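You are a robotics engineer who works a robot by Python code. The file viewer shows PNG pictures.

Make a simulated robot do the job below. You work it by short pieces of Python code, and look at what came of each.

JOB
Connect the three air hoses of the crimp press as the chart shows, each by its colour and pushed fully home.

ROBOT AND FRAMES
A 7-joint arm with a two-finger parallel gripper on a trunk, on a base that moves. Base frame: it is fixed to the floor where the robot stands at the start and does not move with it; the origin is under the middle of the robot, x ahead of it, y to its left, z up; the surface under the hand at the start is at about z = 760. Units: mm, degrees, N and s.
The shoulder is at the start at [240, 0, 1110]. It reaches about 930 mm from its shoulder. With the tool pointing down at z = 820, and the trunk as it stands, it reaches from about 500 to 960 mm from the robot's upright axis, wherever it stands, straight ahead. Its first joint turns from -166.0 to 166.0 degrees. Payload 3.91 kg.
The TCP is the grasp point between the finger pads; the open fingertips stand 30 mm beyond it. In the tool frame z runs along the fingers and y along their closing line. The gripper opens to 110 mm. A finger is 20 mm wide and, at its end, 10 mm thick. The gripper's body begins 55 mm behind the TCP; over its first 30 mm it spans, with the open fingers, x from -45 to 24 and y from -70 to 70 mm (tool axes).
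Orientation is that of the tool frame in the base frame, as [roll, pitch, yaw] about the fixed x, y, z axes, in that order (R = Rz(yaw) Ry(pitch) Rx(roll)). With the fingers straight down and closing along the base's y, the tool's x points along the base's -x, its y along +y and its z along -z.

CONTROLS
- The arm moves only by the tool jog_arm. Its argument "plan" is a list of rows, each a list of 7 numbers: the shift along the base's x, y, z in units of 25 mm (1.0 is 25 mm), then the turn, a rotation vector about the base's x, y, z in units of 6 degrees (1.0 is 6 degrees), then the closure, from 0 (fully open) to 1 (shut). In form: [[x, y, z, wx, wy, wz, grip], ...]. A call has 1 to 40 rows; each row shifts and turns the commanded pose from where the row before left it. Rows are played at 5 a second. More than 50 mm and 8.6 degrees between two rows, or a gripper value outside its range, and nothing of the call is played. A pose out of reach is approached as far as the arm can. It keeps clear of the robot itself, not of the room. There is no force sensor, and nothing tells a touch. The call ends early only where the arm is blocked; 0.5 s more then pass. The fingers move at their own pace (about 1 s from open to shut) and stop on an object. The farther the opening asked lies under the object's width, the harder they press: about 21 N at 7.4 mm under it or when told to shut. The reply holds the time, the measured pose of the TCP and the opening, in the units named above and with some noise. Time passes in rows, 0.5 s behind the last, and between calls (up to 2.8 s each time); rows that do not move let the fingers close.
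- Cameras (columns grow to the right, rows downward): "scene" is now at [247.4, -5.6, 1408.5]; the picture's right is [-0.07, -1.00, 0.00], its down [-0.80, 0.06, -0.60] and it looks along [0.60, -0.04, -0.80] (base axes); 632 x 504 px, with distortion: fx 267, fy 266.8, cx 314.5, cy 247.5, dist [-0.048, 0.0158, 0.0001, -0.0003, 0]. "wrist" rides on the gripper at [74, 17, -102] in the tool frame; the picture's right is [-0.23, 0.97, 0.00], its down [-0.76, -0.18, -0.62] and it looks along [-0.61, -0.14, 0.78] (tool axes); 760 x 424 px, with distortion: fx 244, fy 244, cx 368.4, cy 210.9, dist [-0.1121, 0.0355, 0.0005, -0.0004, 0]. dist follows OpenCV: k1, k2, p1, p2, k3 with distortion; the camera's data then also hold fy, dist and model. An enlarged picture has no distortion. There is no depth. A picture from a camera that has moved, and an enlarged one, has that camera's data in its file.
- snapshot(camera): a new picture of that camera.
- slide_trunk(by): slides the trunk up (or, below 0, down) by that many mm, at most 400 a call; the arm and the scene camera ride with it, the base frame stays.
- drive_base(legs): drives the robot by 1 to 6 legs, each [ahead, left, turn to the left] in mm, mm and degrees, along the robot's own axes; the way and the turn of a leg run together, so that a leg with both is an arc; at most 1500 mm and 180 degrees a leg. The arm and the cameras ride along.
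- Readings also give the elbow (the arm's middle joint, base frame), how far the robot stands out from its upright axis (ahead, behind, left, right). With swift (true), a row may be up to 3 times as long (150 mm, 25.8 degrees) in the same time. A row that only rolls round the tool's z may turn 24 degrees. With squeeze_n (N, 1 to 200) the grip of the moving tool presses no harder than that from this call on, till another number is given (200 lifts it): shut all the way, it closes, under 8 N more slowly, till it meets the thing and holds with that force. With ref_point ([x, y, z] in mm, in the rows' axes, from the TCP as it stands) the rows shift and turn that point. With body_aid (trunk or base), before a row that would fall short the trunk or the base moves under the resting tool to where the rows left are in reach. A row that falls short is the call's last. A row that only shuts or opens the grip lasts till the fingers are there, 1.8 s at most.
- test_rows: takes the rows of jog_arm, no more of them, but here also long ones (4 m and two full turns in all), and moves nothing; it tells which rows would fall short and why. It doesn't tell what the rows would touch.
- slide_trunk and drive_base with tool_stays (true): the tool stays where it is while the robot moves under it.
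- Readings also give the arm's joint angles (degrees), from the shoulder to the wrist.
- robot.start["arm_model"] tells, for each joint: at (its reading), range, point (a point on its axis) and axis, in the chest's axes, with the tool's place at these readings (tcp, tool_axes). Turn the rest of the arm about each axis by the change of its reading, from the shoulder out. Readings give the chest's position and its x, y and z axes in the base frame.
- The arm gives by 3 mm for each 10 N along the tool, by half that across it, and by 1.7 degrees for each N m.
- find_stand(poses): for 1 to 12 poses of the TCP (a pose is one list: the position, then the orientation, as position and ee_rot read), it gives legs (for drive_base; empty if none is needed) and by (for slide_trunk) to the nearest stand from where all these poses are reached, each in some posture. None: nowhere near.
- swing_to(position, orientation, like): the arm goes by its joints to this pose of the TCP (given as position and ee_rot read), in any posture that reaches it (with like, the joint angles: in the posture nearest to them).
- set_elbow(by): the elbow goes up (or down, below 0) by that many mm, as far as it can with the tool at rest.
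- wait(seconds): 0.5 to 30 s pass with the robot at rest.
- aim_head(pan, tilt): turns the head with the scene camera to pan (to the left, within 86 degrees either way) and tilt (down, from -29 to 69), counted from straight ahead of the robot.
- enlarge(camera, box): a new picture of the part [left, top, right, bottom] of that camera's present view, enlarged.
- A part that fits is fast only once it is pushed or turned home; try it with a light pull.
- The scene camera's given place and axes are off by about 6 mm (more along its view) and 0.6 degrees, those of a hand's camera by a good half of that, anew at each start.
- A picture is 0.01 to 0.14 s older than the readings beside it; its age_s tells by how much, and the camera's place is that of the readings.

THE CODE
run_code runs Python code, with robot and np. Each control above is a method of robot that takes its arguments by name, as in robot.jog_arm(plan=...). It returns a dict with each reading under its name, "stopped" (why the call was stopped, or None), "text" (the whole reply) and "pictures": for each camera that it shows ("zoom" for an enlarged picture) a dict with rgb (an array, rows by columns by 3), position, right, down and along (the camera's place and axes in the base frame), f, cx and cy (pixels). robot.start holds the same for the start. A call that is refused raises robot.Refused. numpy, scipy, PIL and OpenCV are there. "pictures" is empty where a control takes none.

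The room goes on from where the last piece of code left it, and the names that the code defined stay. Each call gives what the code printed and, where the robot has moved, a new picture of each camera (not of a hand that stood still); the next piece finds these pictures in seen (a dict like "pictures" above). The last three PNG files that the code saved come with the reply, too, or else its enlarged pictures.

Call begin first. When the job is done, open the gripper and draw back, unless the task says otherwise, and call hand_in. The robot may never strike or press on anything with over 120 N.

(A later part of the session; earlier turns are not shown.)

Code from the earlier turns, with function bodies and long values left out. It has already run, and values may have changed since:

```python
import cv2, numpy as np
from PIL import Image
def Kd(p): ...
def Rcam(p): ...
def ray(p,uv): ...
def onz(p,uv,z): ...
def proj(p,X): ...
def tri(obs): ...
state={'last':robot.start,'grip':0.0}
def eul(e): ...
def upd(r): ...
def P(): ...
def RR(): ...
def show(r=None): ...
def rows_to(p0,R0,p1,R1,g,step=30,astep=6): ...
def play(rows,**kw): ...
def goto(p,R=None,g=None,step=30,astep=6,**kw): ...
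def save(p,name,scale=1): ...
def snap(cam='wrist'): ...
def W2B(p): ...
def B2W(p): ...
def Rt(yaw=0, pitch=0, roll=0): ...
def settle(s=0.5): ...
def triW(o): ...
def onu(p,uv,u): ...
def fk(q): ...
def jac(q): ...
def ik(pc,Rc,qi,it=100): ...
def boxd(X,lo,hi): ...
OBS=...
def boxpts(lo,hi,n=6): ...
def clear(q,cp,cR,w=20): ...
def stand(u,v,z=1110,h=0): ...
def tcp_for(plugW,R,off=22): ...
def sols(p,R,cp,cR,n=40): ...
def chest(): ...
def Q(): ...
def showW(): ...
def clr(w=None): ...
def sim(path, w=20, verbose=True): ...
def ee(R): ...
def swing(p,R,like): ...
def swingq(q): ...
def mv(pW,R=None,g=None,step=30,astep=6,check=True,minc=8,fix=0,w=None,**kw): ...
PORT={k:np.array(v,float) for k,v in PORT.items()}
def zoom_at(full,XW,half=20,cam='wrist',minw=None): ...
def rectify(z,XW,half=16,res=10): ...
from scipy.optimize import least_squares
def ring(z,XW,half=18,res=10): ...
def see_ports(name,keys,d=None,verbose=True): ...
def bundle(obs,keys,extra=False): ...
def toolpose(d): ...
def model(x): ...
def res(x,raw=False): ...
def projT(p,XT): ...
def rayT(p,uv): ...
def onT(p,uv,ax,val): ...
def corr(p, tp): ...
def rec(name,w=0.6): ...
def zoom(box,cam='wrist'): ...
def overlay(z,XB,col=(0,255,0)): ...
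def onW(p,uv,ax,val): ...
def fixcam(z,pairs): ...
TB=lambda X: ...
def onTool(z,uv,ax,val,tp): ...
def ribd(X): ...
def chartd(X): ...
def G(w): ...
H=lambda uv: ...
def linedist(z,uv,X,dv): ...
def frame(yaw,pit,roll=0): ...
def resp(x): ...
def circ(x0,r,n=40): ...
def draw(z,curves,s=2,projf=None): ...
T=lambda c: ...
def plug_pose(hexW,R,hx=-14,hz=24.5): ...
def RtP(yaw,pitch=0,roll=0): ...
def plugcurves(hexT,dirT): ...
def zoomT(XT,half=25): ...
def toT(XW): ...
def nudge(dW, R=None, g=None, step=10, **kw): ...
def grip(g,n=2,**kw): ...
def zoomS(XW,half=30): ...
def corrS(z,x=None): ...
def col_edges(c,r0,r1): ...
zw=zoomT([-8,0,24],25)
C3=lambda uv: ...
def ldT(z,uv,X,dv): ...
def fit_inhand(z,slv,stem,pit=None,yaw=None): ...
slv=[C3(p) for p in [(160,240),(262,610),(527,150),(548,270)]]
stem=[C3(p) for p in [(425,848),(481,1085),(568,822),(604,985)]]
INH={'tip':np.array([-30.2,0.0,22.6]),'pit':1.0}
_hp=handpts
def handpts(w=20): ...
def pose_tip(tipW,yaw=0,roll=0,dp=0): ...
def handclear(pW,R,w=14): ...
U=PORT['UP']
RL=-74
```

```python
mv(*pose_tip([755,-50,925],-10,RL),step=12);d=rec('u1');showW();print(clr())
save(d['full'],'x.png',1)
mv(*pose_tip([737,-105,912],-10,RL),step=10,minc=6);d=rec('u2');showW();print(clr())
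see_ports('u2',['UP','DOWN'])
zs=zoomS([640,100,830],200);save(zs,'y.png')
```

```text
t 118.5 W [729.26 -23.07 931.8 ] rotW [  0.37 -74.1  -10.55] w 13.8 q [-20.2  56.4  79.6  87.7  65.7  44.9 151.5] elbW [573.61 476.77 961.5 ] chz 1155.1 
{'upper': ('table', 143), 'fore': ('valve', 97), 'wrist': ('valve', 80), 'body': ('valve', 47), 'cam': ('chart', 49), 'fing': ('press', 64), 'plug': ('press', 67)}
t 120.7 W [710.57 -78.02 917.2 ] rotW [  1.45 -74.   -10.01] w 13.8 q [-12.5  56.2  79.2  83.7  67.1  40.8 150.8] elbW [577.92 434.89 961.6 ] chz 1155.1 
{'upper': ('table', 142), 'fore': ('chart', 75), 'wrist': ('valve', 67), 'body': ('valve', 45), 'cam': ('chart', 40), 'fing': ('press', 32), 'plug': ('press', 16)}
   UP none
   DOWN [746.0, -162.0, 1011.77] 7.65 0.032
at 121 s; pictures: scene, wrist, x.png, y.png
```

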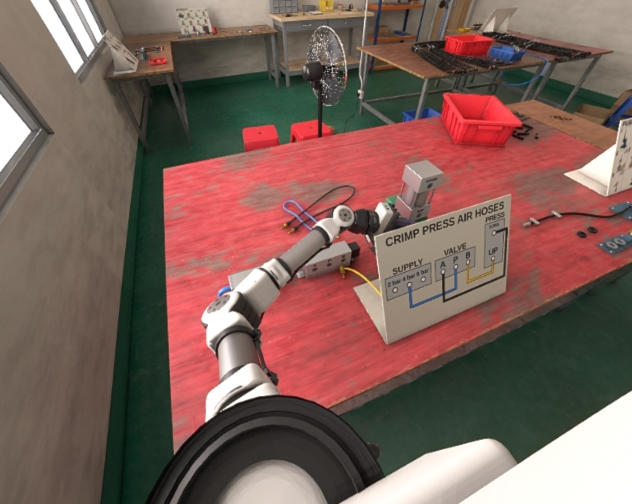

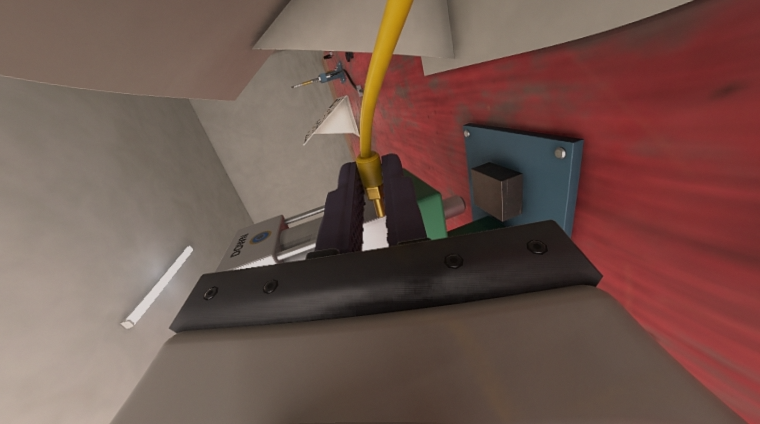

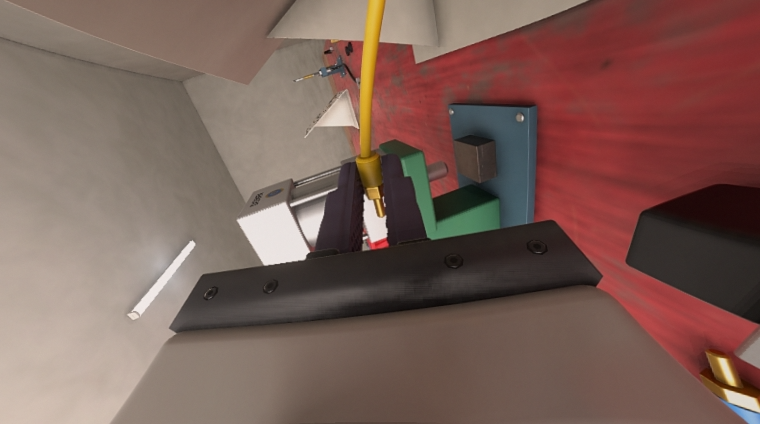

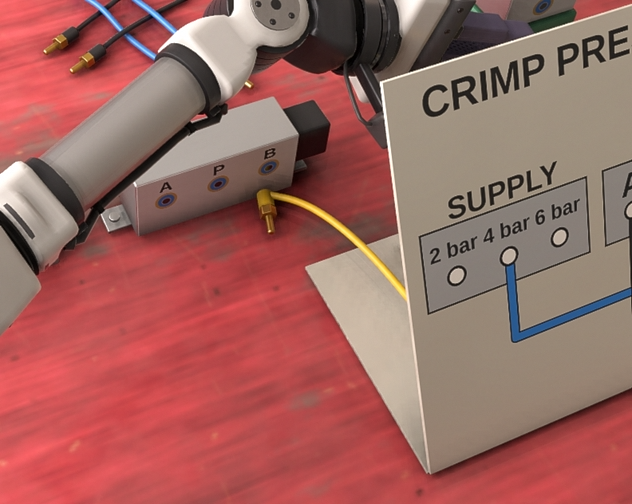

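```python
mv(*pose_tip([734,-145,932],-10,RL),step=8,minc=6);d=rec('u3');showW();print(clr())
see_ports('u3',['UP','DOWN'])
z=zoom([220,130,480,275]);save(z,'x.png',2)
```

```text
t 122.8 W [ 707.78 -118.4   940.5 ] rotW [  1.81 -73.99  -9.26] w 13.8 q [ -6.2  60.2  78.4  80.4  66.1  37.5 147.9] elbW [590.59 405.24 981.3 ] chz 1155.1 
{'upper': ('supply', 156), 'fore': ('chart', 50), 'wrist': ('press', 64), 'body': ('press', 26), 'cam': ('chart', 26), 'fing': ('press', 27), 'plug': ('press', 11)}
   UP none
   DOWN [746.0, -162.48, 1012.28] 7.66 0.028
at 123 s; pictures: scene, wrist, x.png
```

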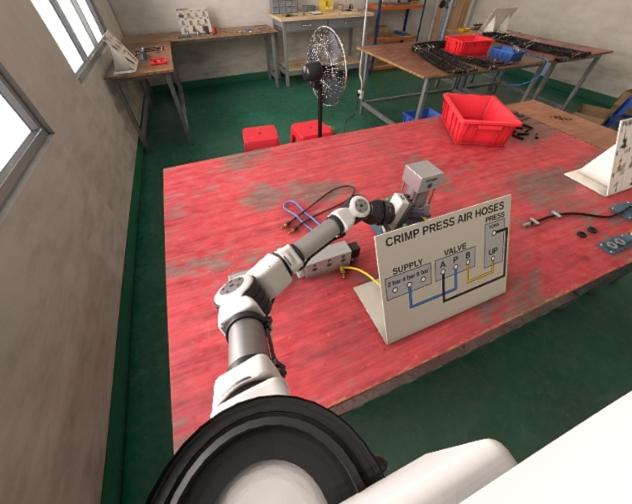

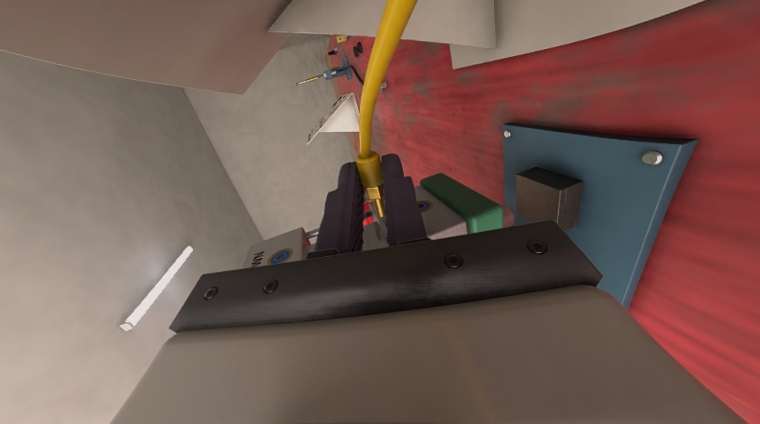

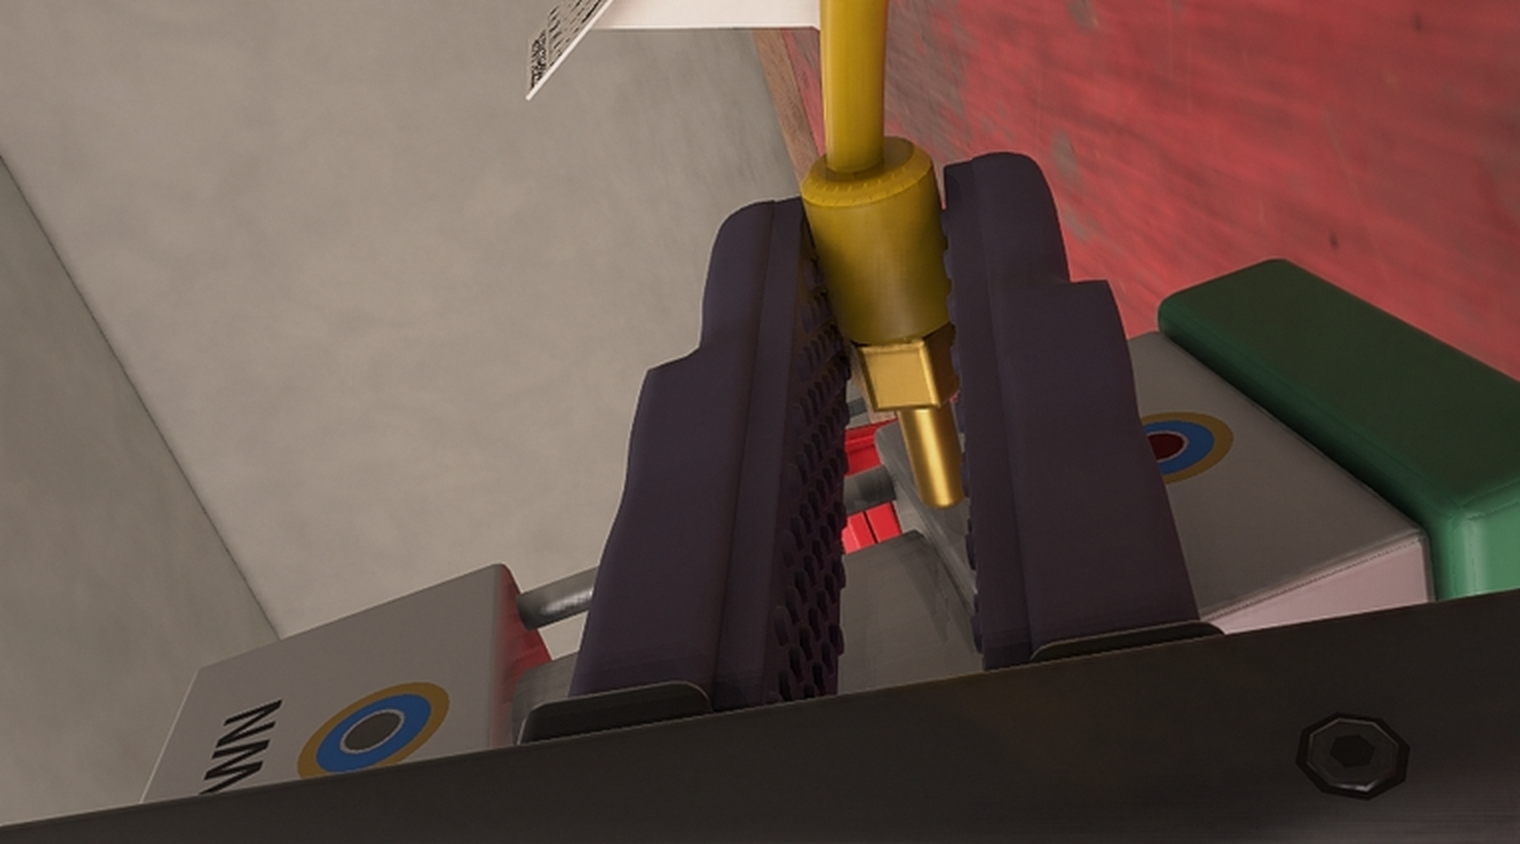

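```python
from scipy.ndimage import map_coordinates
def ring_part(z,XW,c0=None,fixr=None,half=18,res=10,dbg=None,maskT=True):
    # blue->orange edge (r=7.5) where visible
    im=cv2.GaussianBlur(rectify(z,XW,half,res).astype(float),(0,0),0.8);S=im.sum(2)+20
    s=(im[...,2]-im[...,0])/S
    bl=(s>0.08)&((im[...,2]-im[...,1])/S>0.04)&((im[...,1]-im[...,0])/S>-0.01)
    og=(s<-0.2)&((im[...,1]-im[...,2])/S>0.07)
    k=np.ones((9,9),np.uint8)
    bl=cv2.morphologyEx(bl.astype(np.uint8),cv2.MORPH_OPEN,np.ones((5,5),np.uint8));og=cv2.morphologyEx(og.astype(np.uint8),cv2.MORPH_OPEN,np.ones((5,5),np.uint8))
    cand=np.argwhere(cv2.dilate(bl,k)&cv2.dilate(og,k))[:,::-1].astype(float)
    if len(cand)<50: return None
    best=(0,None);r0=(fixr or 7.55)*res
    acc=np.zeros(s.shape,np.float32);acc[cand[:,1].astype(int),cand[:,0].astype(int)]=1
    g=np.arange(-90,91);rr=np.hypot(*np.meshgrid(g,g))
    sc=cv2.filter2D(acc,-1,(abs(rr-r0)<4).astype(np.float32),borderType=cv2.BORDER_CONSTANT)+0.2*cv2.filter2D(bl.astype(np.float32),-1,((rr>45)&(rr<72)).astype(np.float32),borderType=cv2.BORDER_CONSTANT)
    y,x=np.unravel_index(sc.argmax(),sc.shape);r=r0
    for it in range(3):
        pts=[]
        for a in np.linspace(0,2*np.pi,120,endpoint=False):
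            rr=np.linspace(r-1.3*res,r+1.3*res,53);yy,xx=y+rr*np.sin(a),x+rr*np.cos(a)
            if not(map_coordinates(bl,[yy[:6],xx[:6]],order=0).all() and map_coordinates(og,[yy[-6:],xx[-6:]],order=0).all()): continue
            pr=map_coordinates(im[...,2]-im[...,0],[yy,xx],order=1);lv=(pr[:8].mean()+pr[-8:].mean())/2
            k_=np.where((pr[:-1]>=lv)&(pr[1:]<lv))[0]
            if len(k_)!=1: continue
            k_=k_[0];re=rr[k_]+(rr[1]-rr[0])*(pr[k_]-lv)/(pr[k_]-pr[k_+1]);pts.append([x+re*np.cos(a),y+re*np.sin(a)])
        pts=np.array(pts)
        if len(pts)<12: return None
        f=least_squares(lambda c:np.r_[(np.hypot(pts[:,0]-c[0],pts[:,1]-c[1])-c[2])/0.3,(c[2]-r0)/(0.05 if fixr else 2)],[x,y,r],loss='soft_l1');x,y,r=f.x
    if dbg:
        o=np.clip(im*1.6,0,255).astype(np.uint8)
        for p in pts: cv2.circle(o,(int(p[0]),int(p[1])),1,(0,255,0),-1)
        cv2.circle(o,(int(x),int(y)),2,(255,255,255),-1);Image.fromarray(o).resize((722,722)).save(dbg)
    return XW+np.array([0,half-x/res,half-y/res]),r/res,float(np.sqrt(np.mean((f.fun[:-1]*0.3)**2))/res),len(pts)
def port_meas(k,d=None,**kw):
    d=d or state['view'];z=zoom_at(d['full'],PORT[k]);return ring_part(z,PORT[k],**kw),z
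fu,zu=port_meas('UP',dbg='x.png');fd,zd=port_meas('DOWN',dbg='y.png');print(fu,fd)
cam=B2W(d['full']['position'])
for f_ in (fu,fd): print('by size',cam+(f_[0]-cam)*7.5/f_[1])
sc=110/(fd[0][2]-fu[0][2]);print('by spacing',cam+(fu[0]-cam)*sc,cam+(fd[0]-cam)*sc)
```

```text
(array([ 746.  , -162.72,  901.01]), np.float64(7.763309668318874), 0.017461326614629426, 62) (array([ 746.  , -162.47, 1012.28]), np.float64(7.681450898212733), 0.02639403468416125, 98)
by size [ 742.94 -157.32  902.82]
by size [ 743.87 -158.71 1010.91]
by spacing [ 744.97 -160.89  901.62] [ 744.97 -160.64 1011.62]
at 123 s; pictures: x.png, y.png
```

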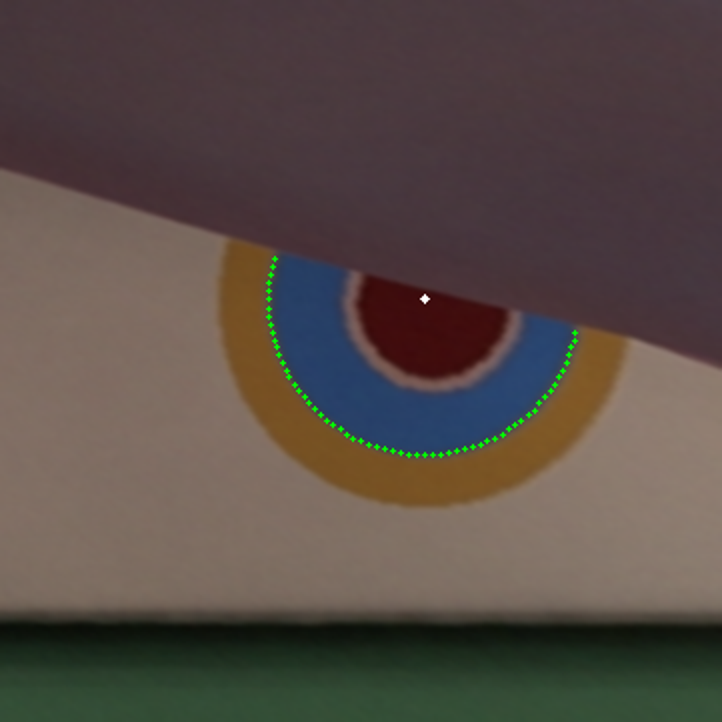

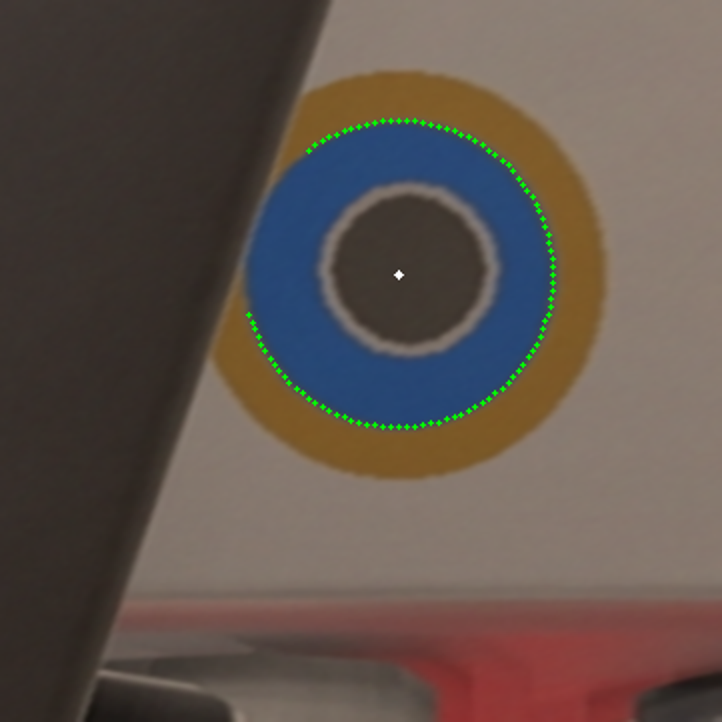

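```python
PORT['UP']=np.array([744.8,-160.5,901.7]);PORT['DOWN']=np.array([744.8,-160.3,1011.7])
def tipW(d=None):
    tp=(d or state['view'])['tp'];return B2W(tp[0]+tp[1].apply(INH['tip']))
def servo(tip,yaw,roll,name='s',step=6,**kw):
    p,R=pose_tip(tip,yaw,roll);tp=state['view']['tp']
    dR=R*tp[1].inv()
    nudge(p-B2W(tp[0]),dR*RR(),step=step,**kw);return rec(name)
d=servo([737,-160.5,903],-9,RL);showW();print(tipW(),clr())
d=servo([738,-160.5,901.7],0,RL);showW();print(tipW(),clr())
def look(k,half=20):
    d=state['view'];z=zoomT(INH['tip']+[6,0,0],half)
    f=ring_part(z,PORT[k],fixr=7.55,dbg='y.png');print('ring',f,'tip',tipW())
    tp=d['tp'];a=np.linspace(0,2*np.pi,40)
    t=tipW();c1=W2B(np.stack([np.full(40,PORT[k][0]),t[1]+3*np.cos(a),t[2]+3*np.sin(a)],1))
    cs=[tp[0]+tp[1].apply(INH['tip']+circ(1.0,3))]+[c1]
    Image.fromarray(draw(z,cs)).save('x.png');return f,z
f,z=look('UP')
```

```text
t 125.0 W [ 711.45 -132.45  908.5 ] rotW [  1.44 -73.9   -8.41] w 13.8 q [ -3.2  57.7  77.6  75.8  66.1  36.3 151.6] elbW [586.17 385.97 967.3 ] chz 1155.1 
[ 737.55 -159.53  902.81] {'upper': ('table', 151), 'fore': ('chart', 54), 'wrist': ('press', 50), 'body': ('press', 13), 'cam': ('rib', 24), 'fing': ('press', 21), 'plug': ('press', 7)}
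t 126.4 W [ 706.98 -138.82  907.7 ] rotW [  0.73 -74.    -0.5 ] w 13.8 q [ -5.9  60.8  85.9  82.4  75.8  22.1 135.6] elbW [594.9  400.01 982.1 ] chz 1155.1 
[ 736.92 -160.19  901.22] {'upper': ('supply', 156), 'fore': ('chart', 34), 'wrist': ('press', 52), 'body': ('press', 15), 'cam': ('rib', 14), 'fing': ('press', 27), 'plug': ('press', 7)}
ring (array([ 744.8 , -159.46,  901.47]), np.float64(7.570541113322278), 0.019022167986589296, 64) tip [ 736.92 -160.19  901.22]
at 126 s; pictures: scene, wrist, y.png, x.png
```

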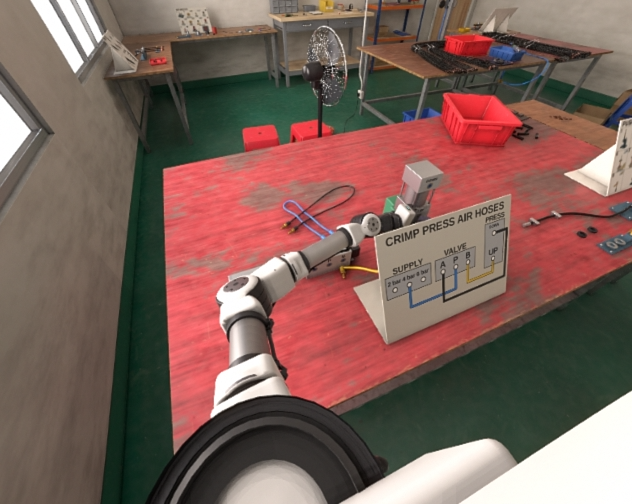

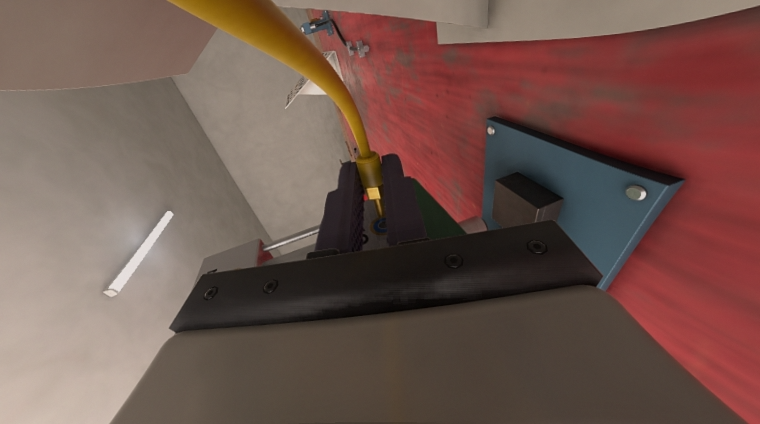

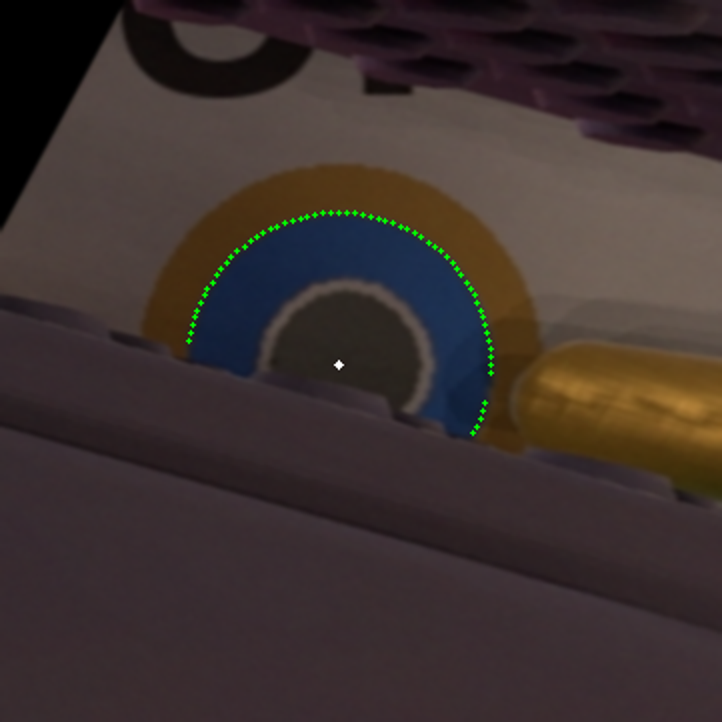

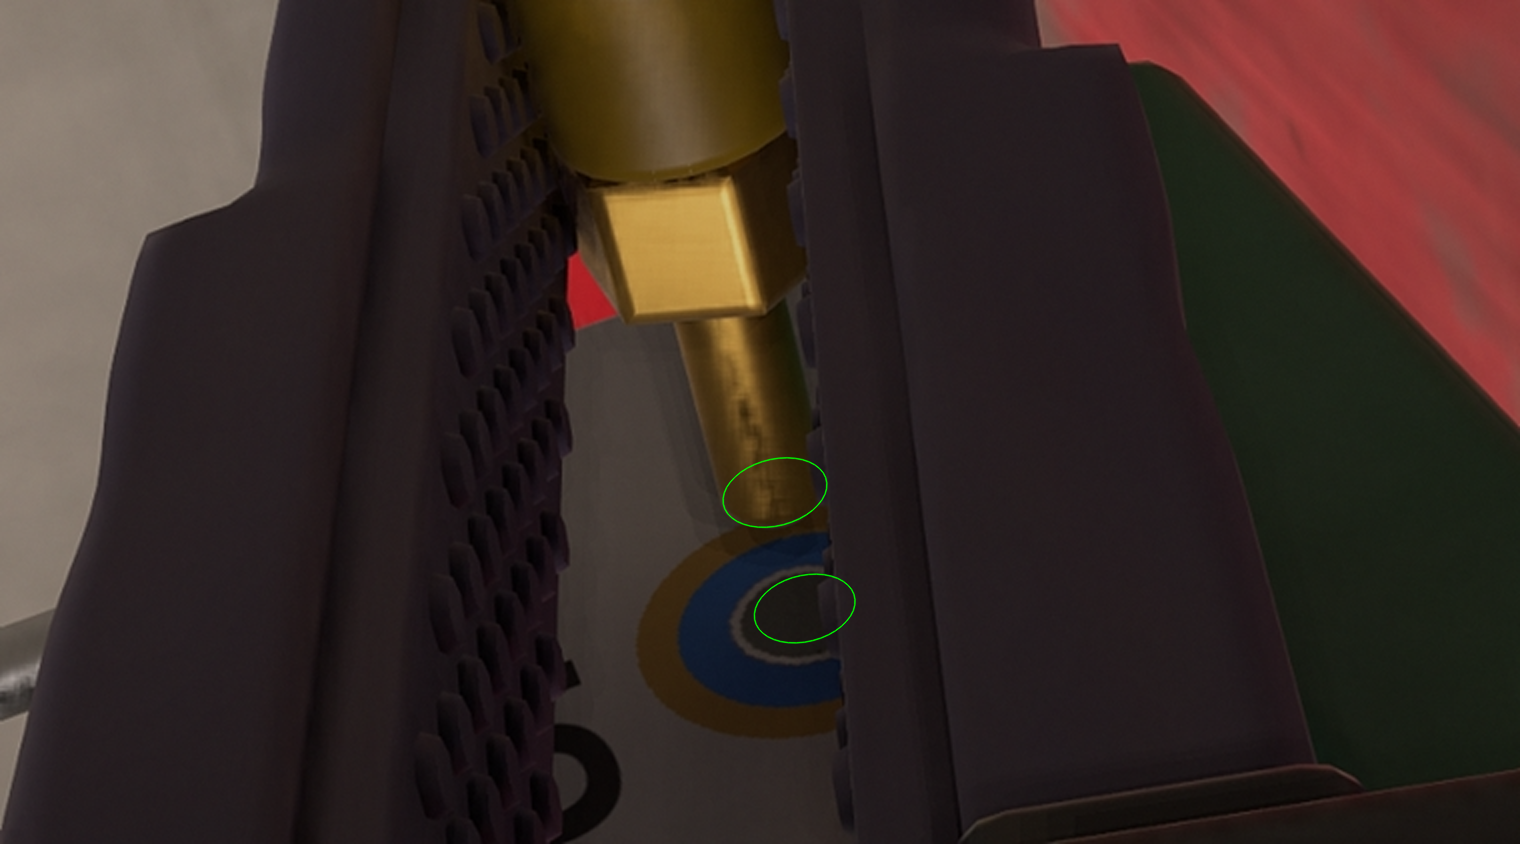

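```python
def look(k,half=20,save_=True):
    d=state['view'];z=zoomT(INH['tip']+[6,0,0],half)
    f=ring_part(z,PORT[k],fixr=7.55,dbg='y.png');ff=ring_part(z,PORT[k]);t=tipW();cam=B2W(d['full']['position'])
    if f is not None:
        print('ring-tip',f[0]-t,'n',f[3],'| by size',(cam+(ff[0]-cam)*7.55/ff[1]-t) if ff else None,'tip',t)
    else: print('no ring; tip',t)
    tp=d['tp'];a=np.linspace(0,2*np.pi,40)
    c1=W2B(np.stack([np.full(40,PORT[k][0]),t[1]+3*np.cos(a),t[2]+3*np.sin(a)],1))
    cs=[tp[0]+tp[1].apply(INH['tip']+circ(1.0,3))]+[c1]
    zz=dict(z);zz['rgb']=(255*(z['rgb']/255.)**0.7).astype(np.uint8)
    Image.fromarray(draw(zz,cs)[:,400:1150]).save('x.png');return f,z
nudge([5,0.7,0.25],step=3);rec('s');showW();f,z=look('UP')
```

```text
t 127.8 W [ 713.33 -136.68  907.6 ] rotW [  0.73 -74.    -0.5 ] w 13.8 q [ -5.6  60.5  84.9  81.4  75.   23.1 137.1] elbW [593.13 400.28 980.7 ] chz 1155.1 
ring-tip [1.78 1.   0.26] n 51 | by size [1.46 1.39 0.3 ] tip [ 743.02 -159.69  901.5 ]
at 128 s; pictures: scene, wrist, y.png, x.png
```

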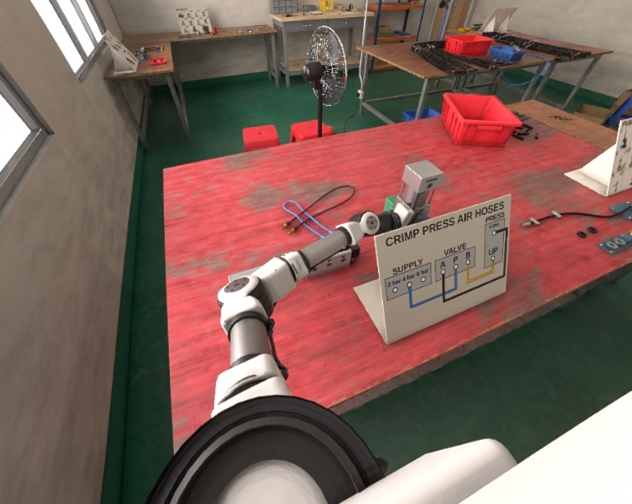

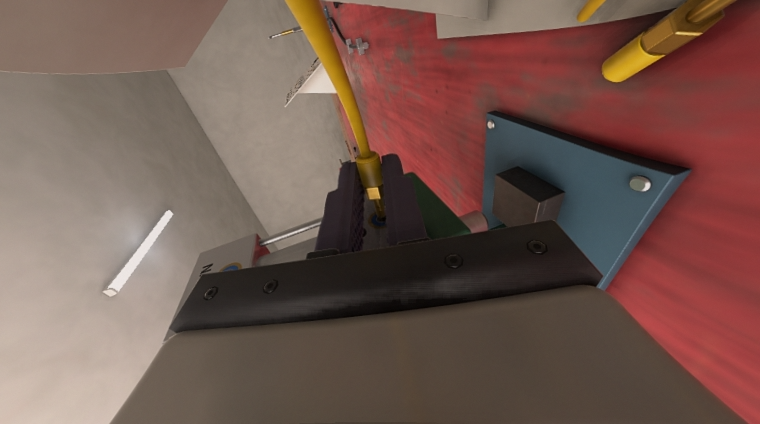

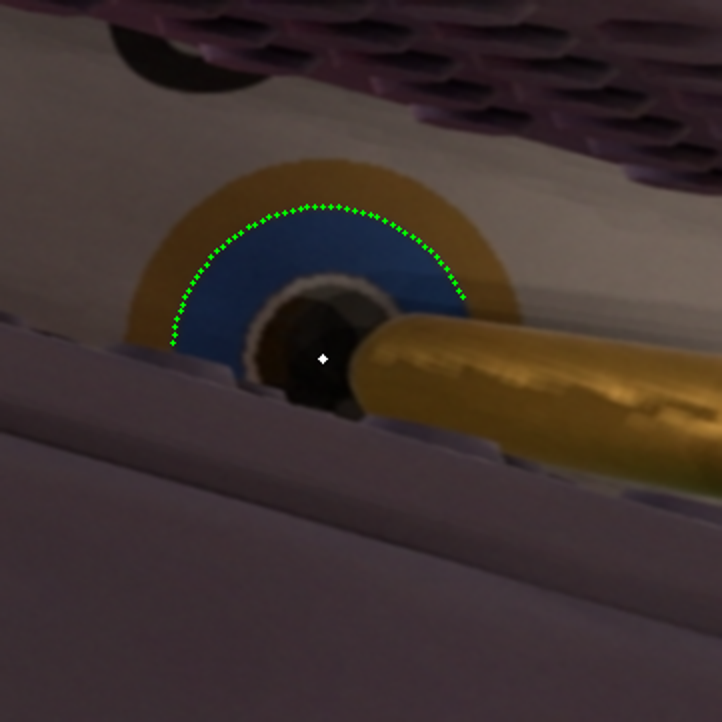

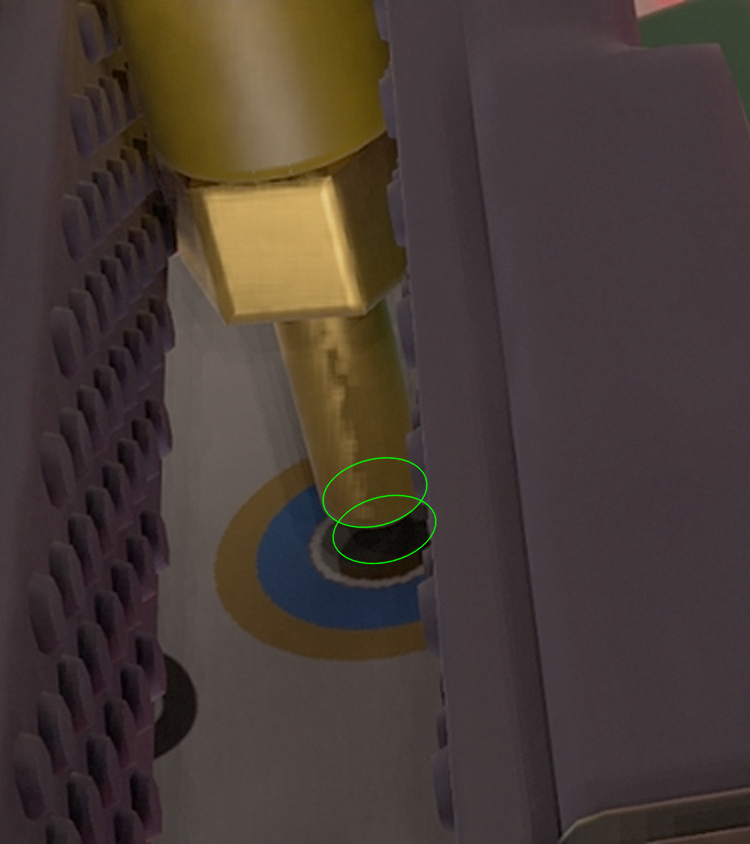

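```python
nudge([0.5,0.75,0.25]);rec('s');f,z=look('UP');a=np.array(Image.open('x.png'))
nudge([3.5,0,0],step=1.5);rec('s');showW();f,z=look('UP');b=np.array(Image.open('x.png'))
Image.fromarray(np.hstack([a,b])).save('x.png')
```

```text
ring-tip [0.38 0.61 0.39] n 53 | by size [-0.11  1.22  0.44] tip [ 744.42 -159.02  901.34]
t 131.4 W [ 719.16 -135.86  908.7 ] rotW [  0.73 -74.1   -0.5 ] w 13.8 q [ -5.5  60.1  84.1  80.7  74.3  23.9 138.3] elbW [591.45 399.63 978.7 ] chz 1155.1 
ring-tip [-3.27  0.24  0.15] n 53 | by size [-3.32  0.3   0.16] tip [ 748.07 -158.79  901.42]
at 131 s; pictures: scene, wrist, y.png, x.png
```

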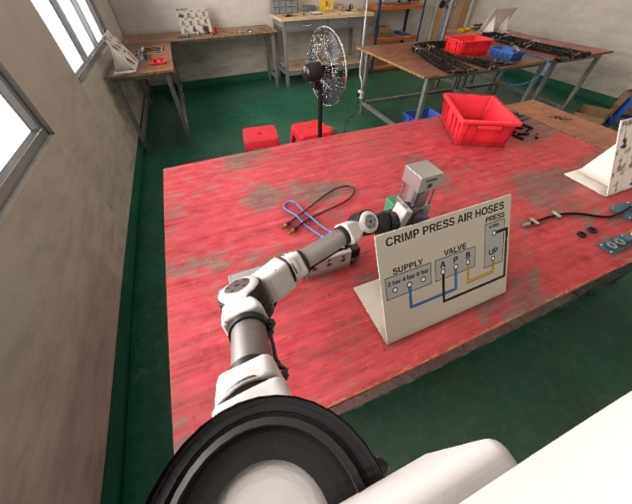

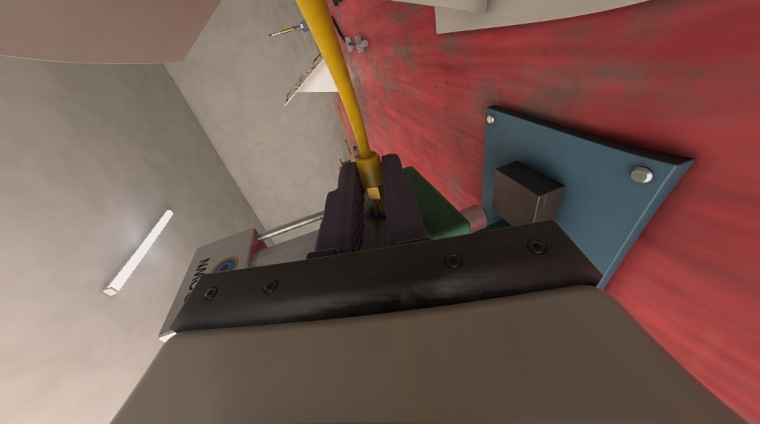

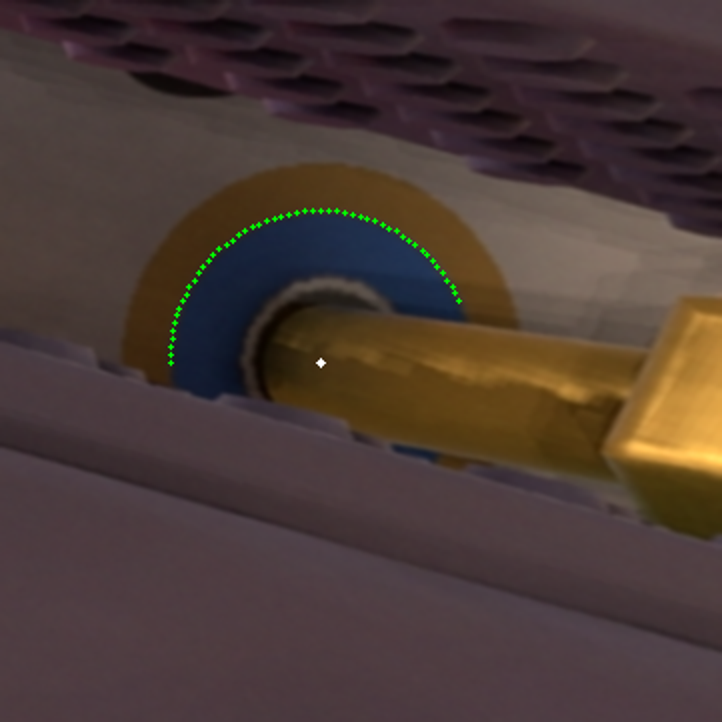

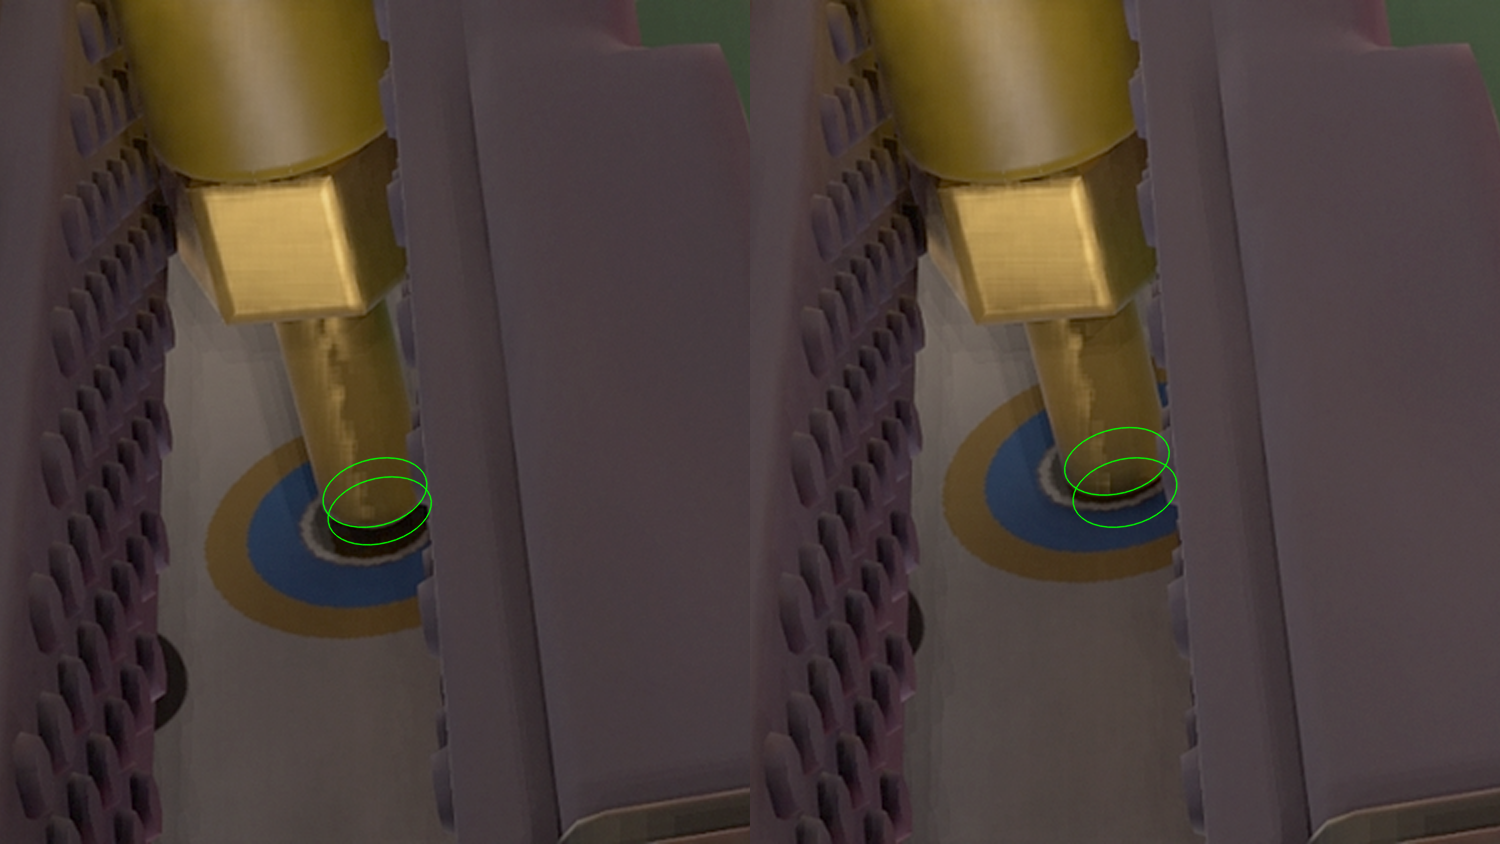

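```python
def push(steps,k,lat=(0,0)):
    ims=[]
    for i,s_ in enumerate(steps):
        nudge([s_,lat[0] if i==0 else 0,lat[1] if i==0 else 0],step=1.5);rec('s');showW();f,z=look(k);ims.append(np.array(Image.open('x.png'))[:,100:600])
    Image.fromarray(np.hstack(ims)).save('x.png')
push([5,4,3],'UP',(0.2,0.15))
```

```text
t 133.0 W [ 718.77 -136.62  908.8 ] rotW [  1.46 -74.1    0.3 ] w 13.8 q [ -5.3  60.1  83.7  80.2  74.   24.2 138.7] elbW [589.06 398.24 976.3 ] chz 1155.2 
ring-tip [-4.73 -0.92 -0.25] n 55 | by size [-5.65  0.29 -0.1 ] tip [ 749.53 -158.93  902.09]
t 134.6 W [ 723.77 -136.48  908.3 ] rotW [  1.46 -74.1    0.3 ] w 13.8 q [ -4.9  59.9  82.9  79.2  73.4  24.9 139.8] elbW [592.96 395.92 976.9 ] chz 1155.2 
ring-tip [-9.53 -0.22 -0.17] n 54 | by size [-10.01   0.43  -0.1 ] tip [ 754.33 -158.73  901.89]
t 135.8 W [ 728.04 -136.37  909.6 ] rotW [  0.36 -74.    -0.85] w 13.8 q [ -4.7  59.8  82.4  78.7  73.   25.5 140.4] elbW [592.36 393.2  978.7 ] chz 1155.2 
ring-tip [-11.93   0.54  -0.12] n 48 | by size [-11.78   0.33  -0.14] tip [ 756.73 -158.96  902.23]
at 136 s; pictures: scene, wrist, y.png, x.png
```

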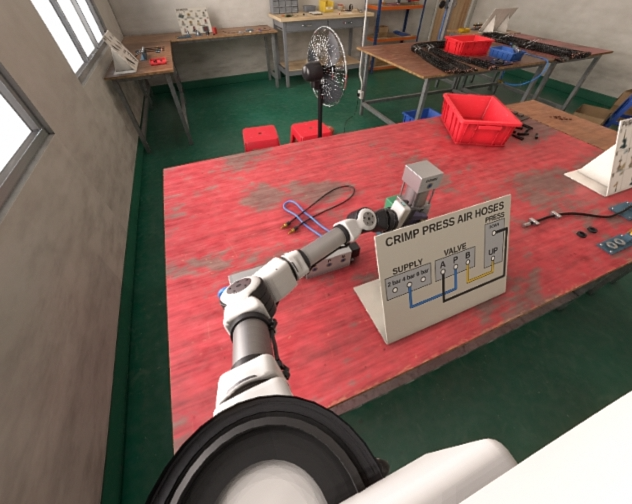

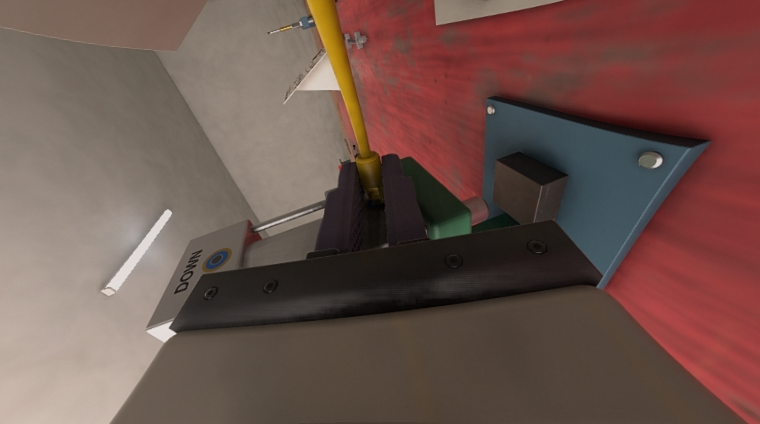

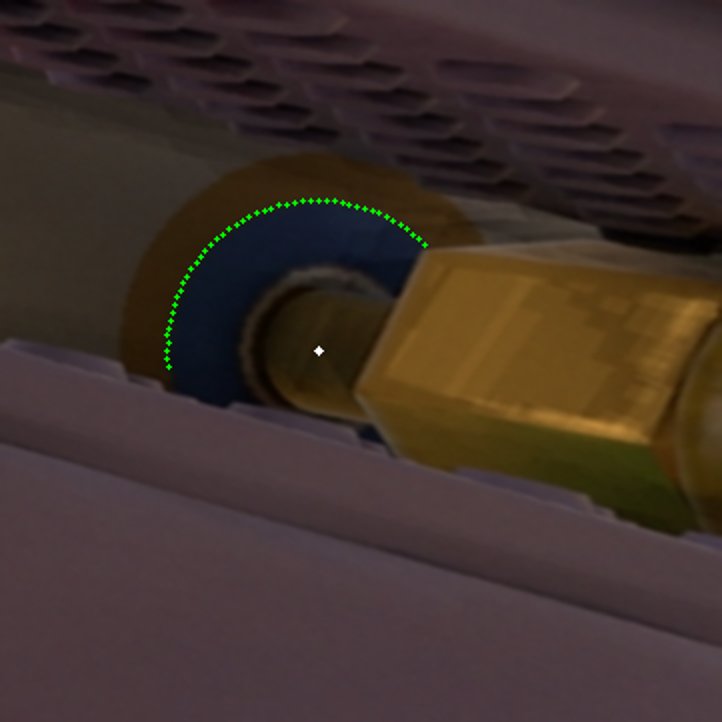

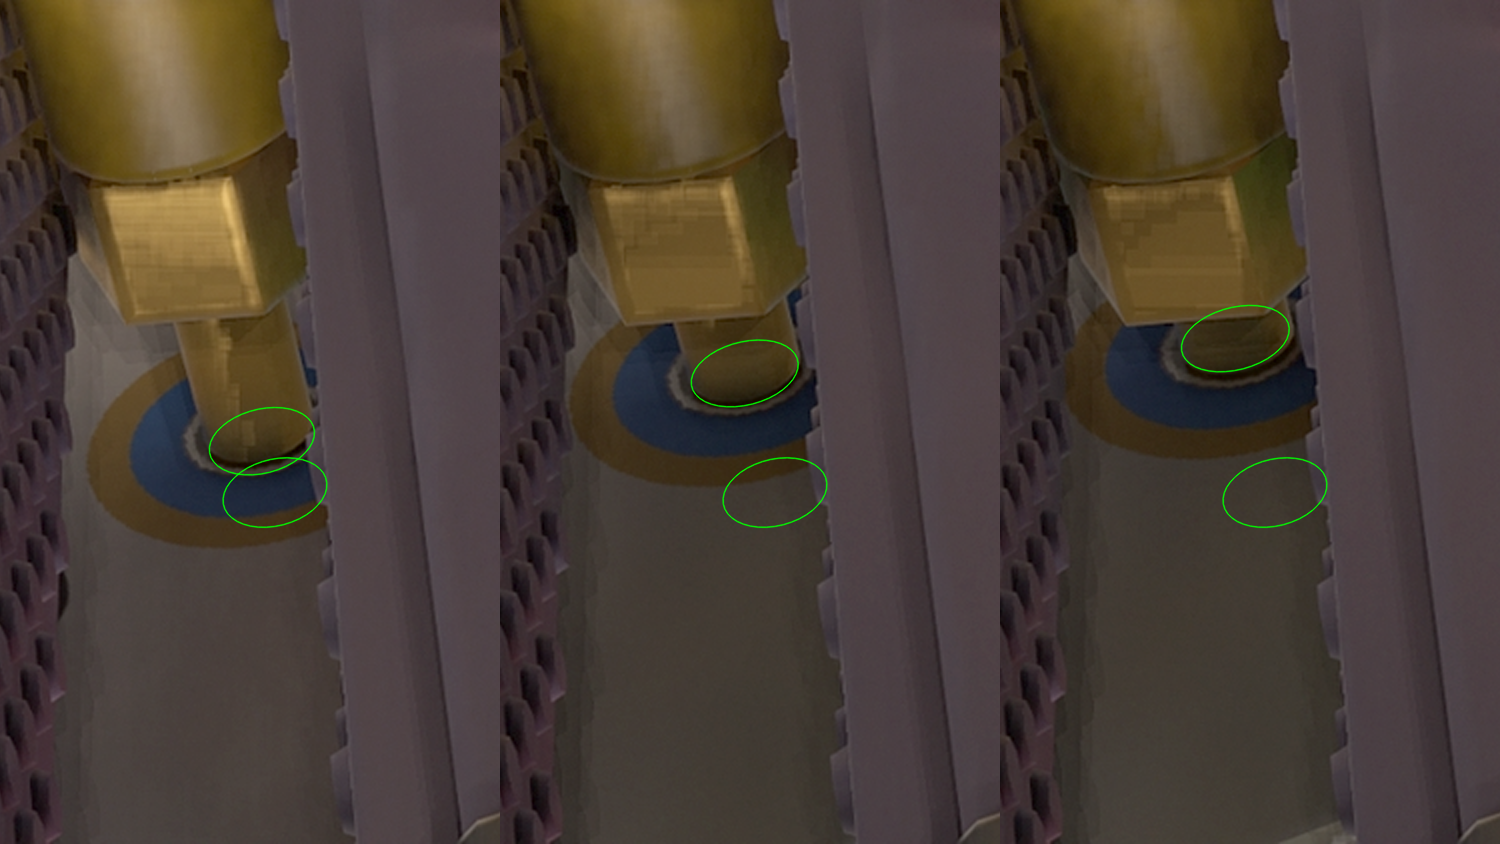

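```python
push([3,3,2.5],'UP')
```

```text
t 137.1 W [ 728.85 -137.26  908.9 ] rotW [  1.09 -74.    -0.35] w 13.8 q [ -4.5  59.6  82.   78.3  72.6  26.  141. ] elbW [591.11 394.8  979.2 ] chz 1155.5 
ring-tip [-12.94   0.71  -0.09] n 45 | by size [-12.37  -0.09  -0.18] tip [ 757.74 -159.23  902.3 ]
t 138.3 W [ 727.9  -137.89  908.9 ] rotW [  1.43 -73.8   -0.32] w 13.7 q [ -4.2  59.5  81.4  77.6  72.   26.8 141.9] elbW [585.67 391.79 978.9 ] chz 1155.6 
ring-tip [-13.8    0.73  -0.12] n 39 | by size [-13.61   0.46  -0.16] tip [ 758.6  -159.78  902.33]
t 139.7 W [ 732.84 -136.93  909.2 ] rotW [  1.09 -74.    -0.65] w 13.7 q [ -3.9  59.3  80.8  76.9  71.6  27.3 142.7] elbW [588.87 389.35 980.8 ] chz 1155.6 
ring-tip [-17.36   1.33   0.01] n 16 | by size [-16.63   0.27  -0.18] tip [ 762.16 -159.55  902.18]
at 140 s; pictures: scene, wrist, y.png, x.png
```

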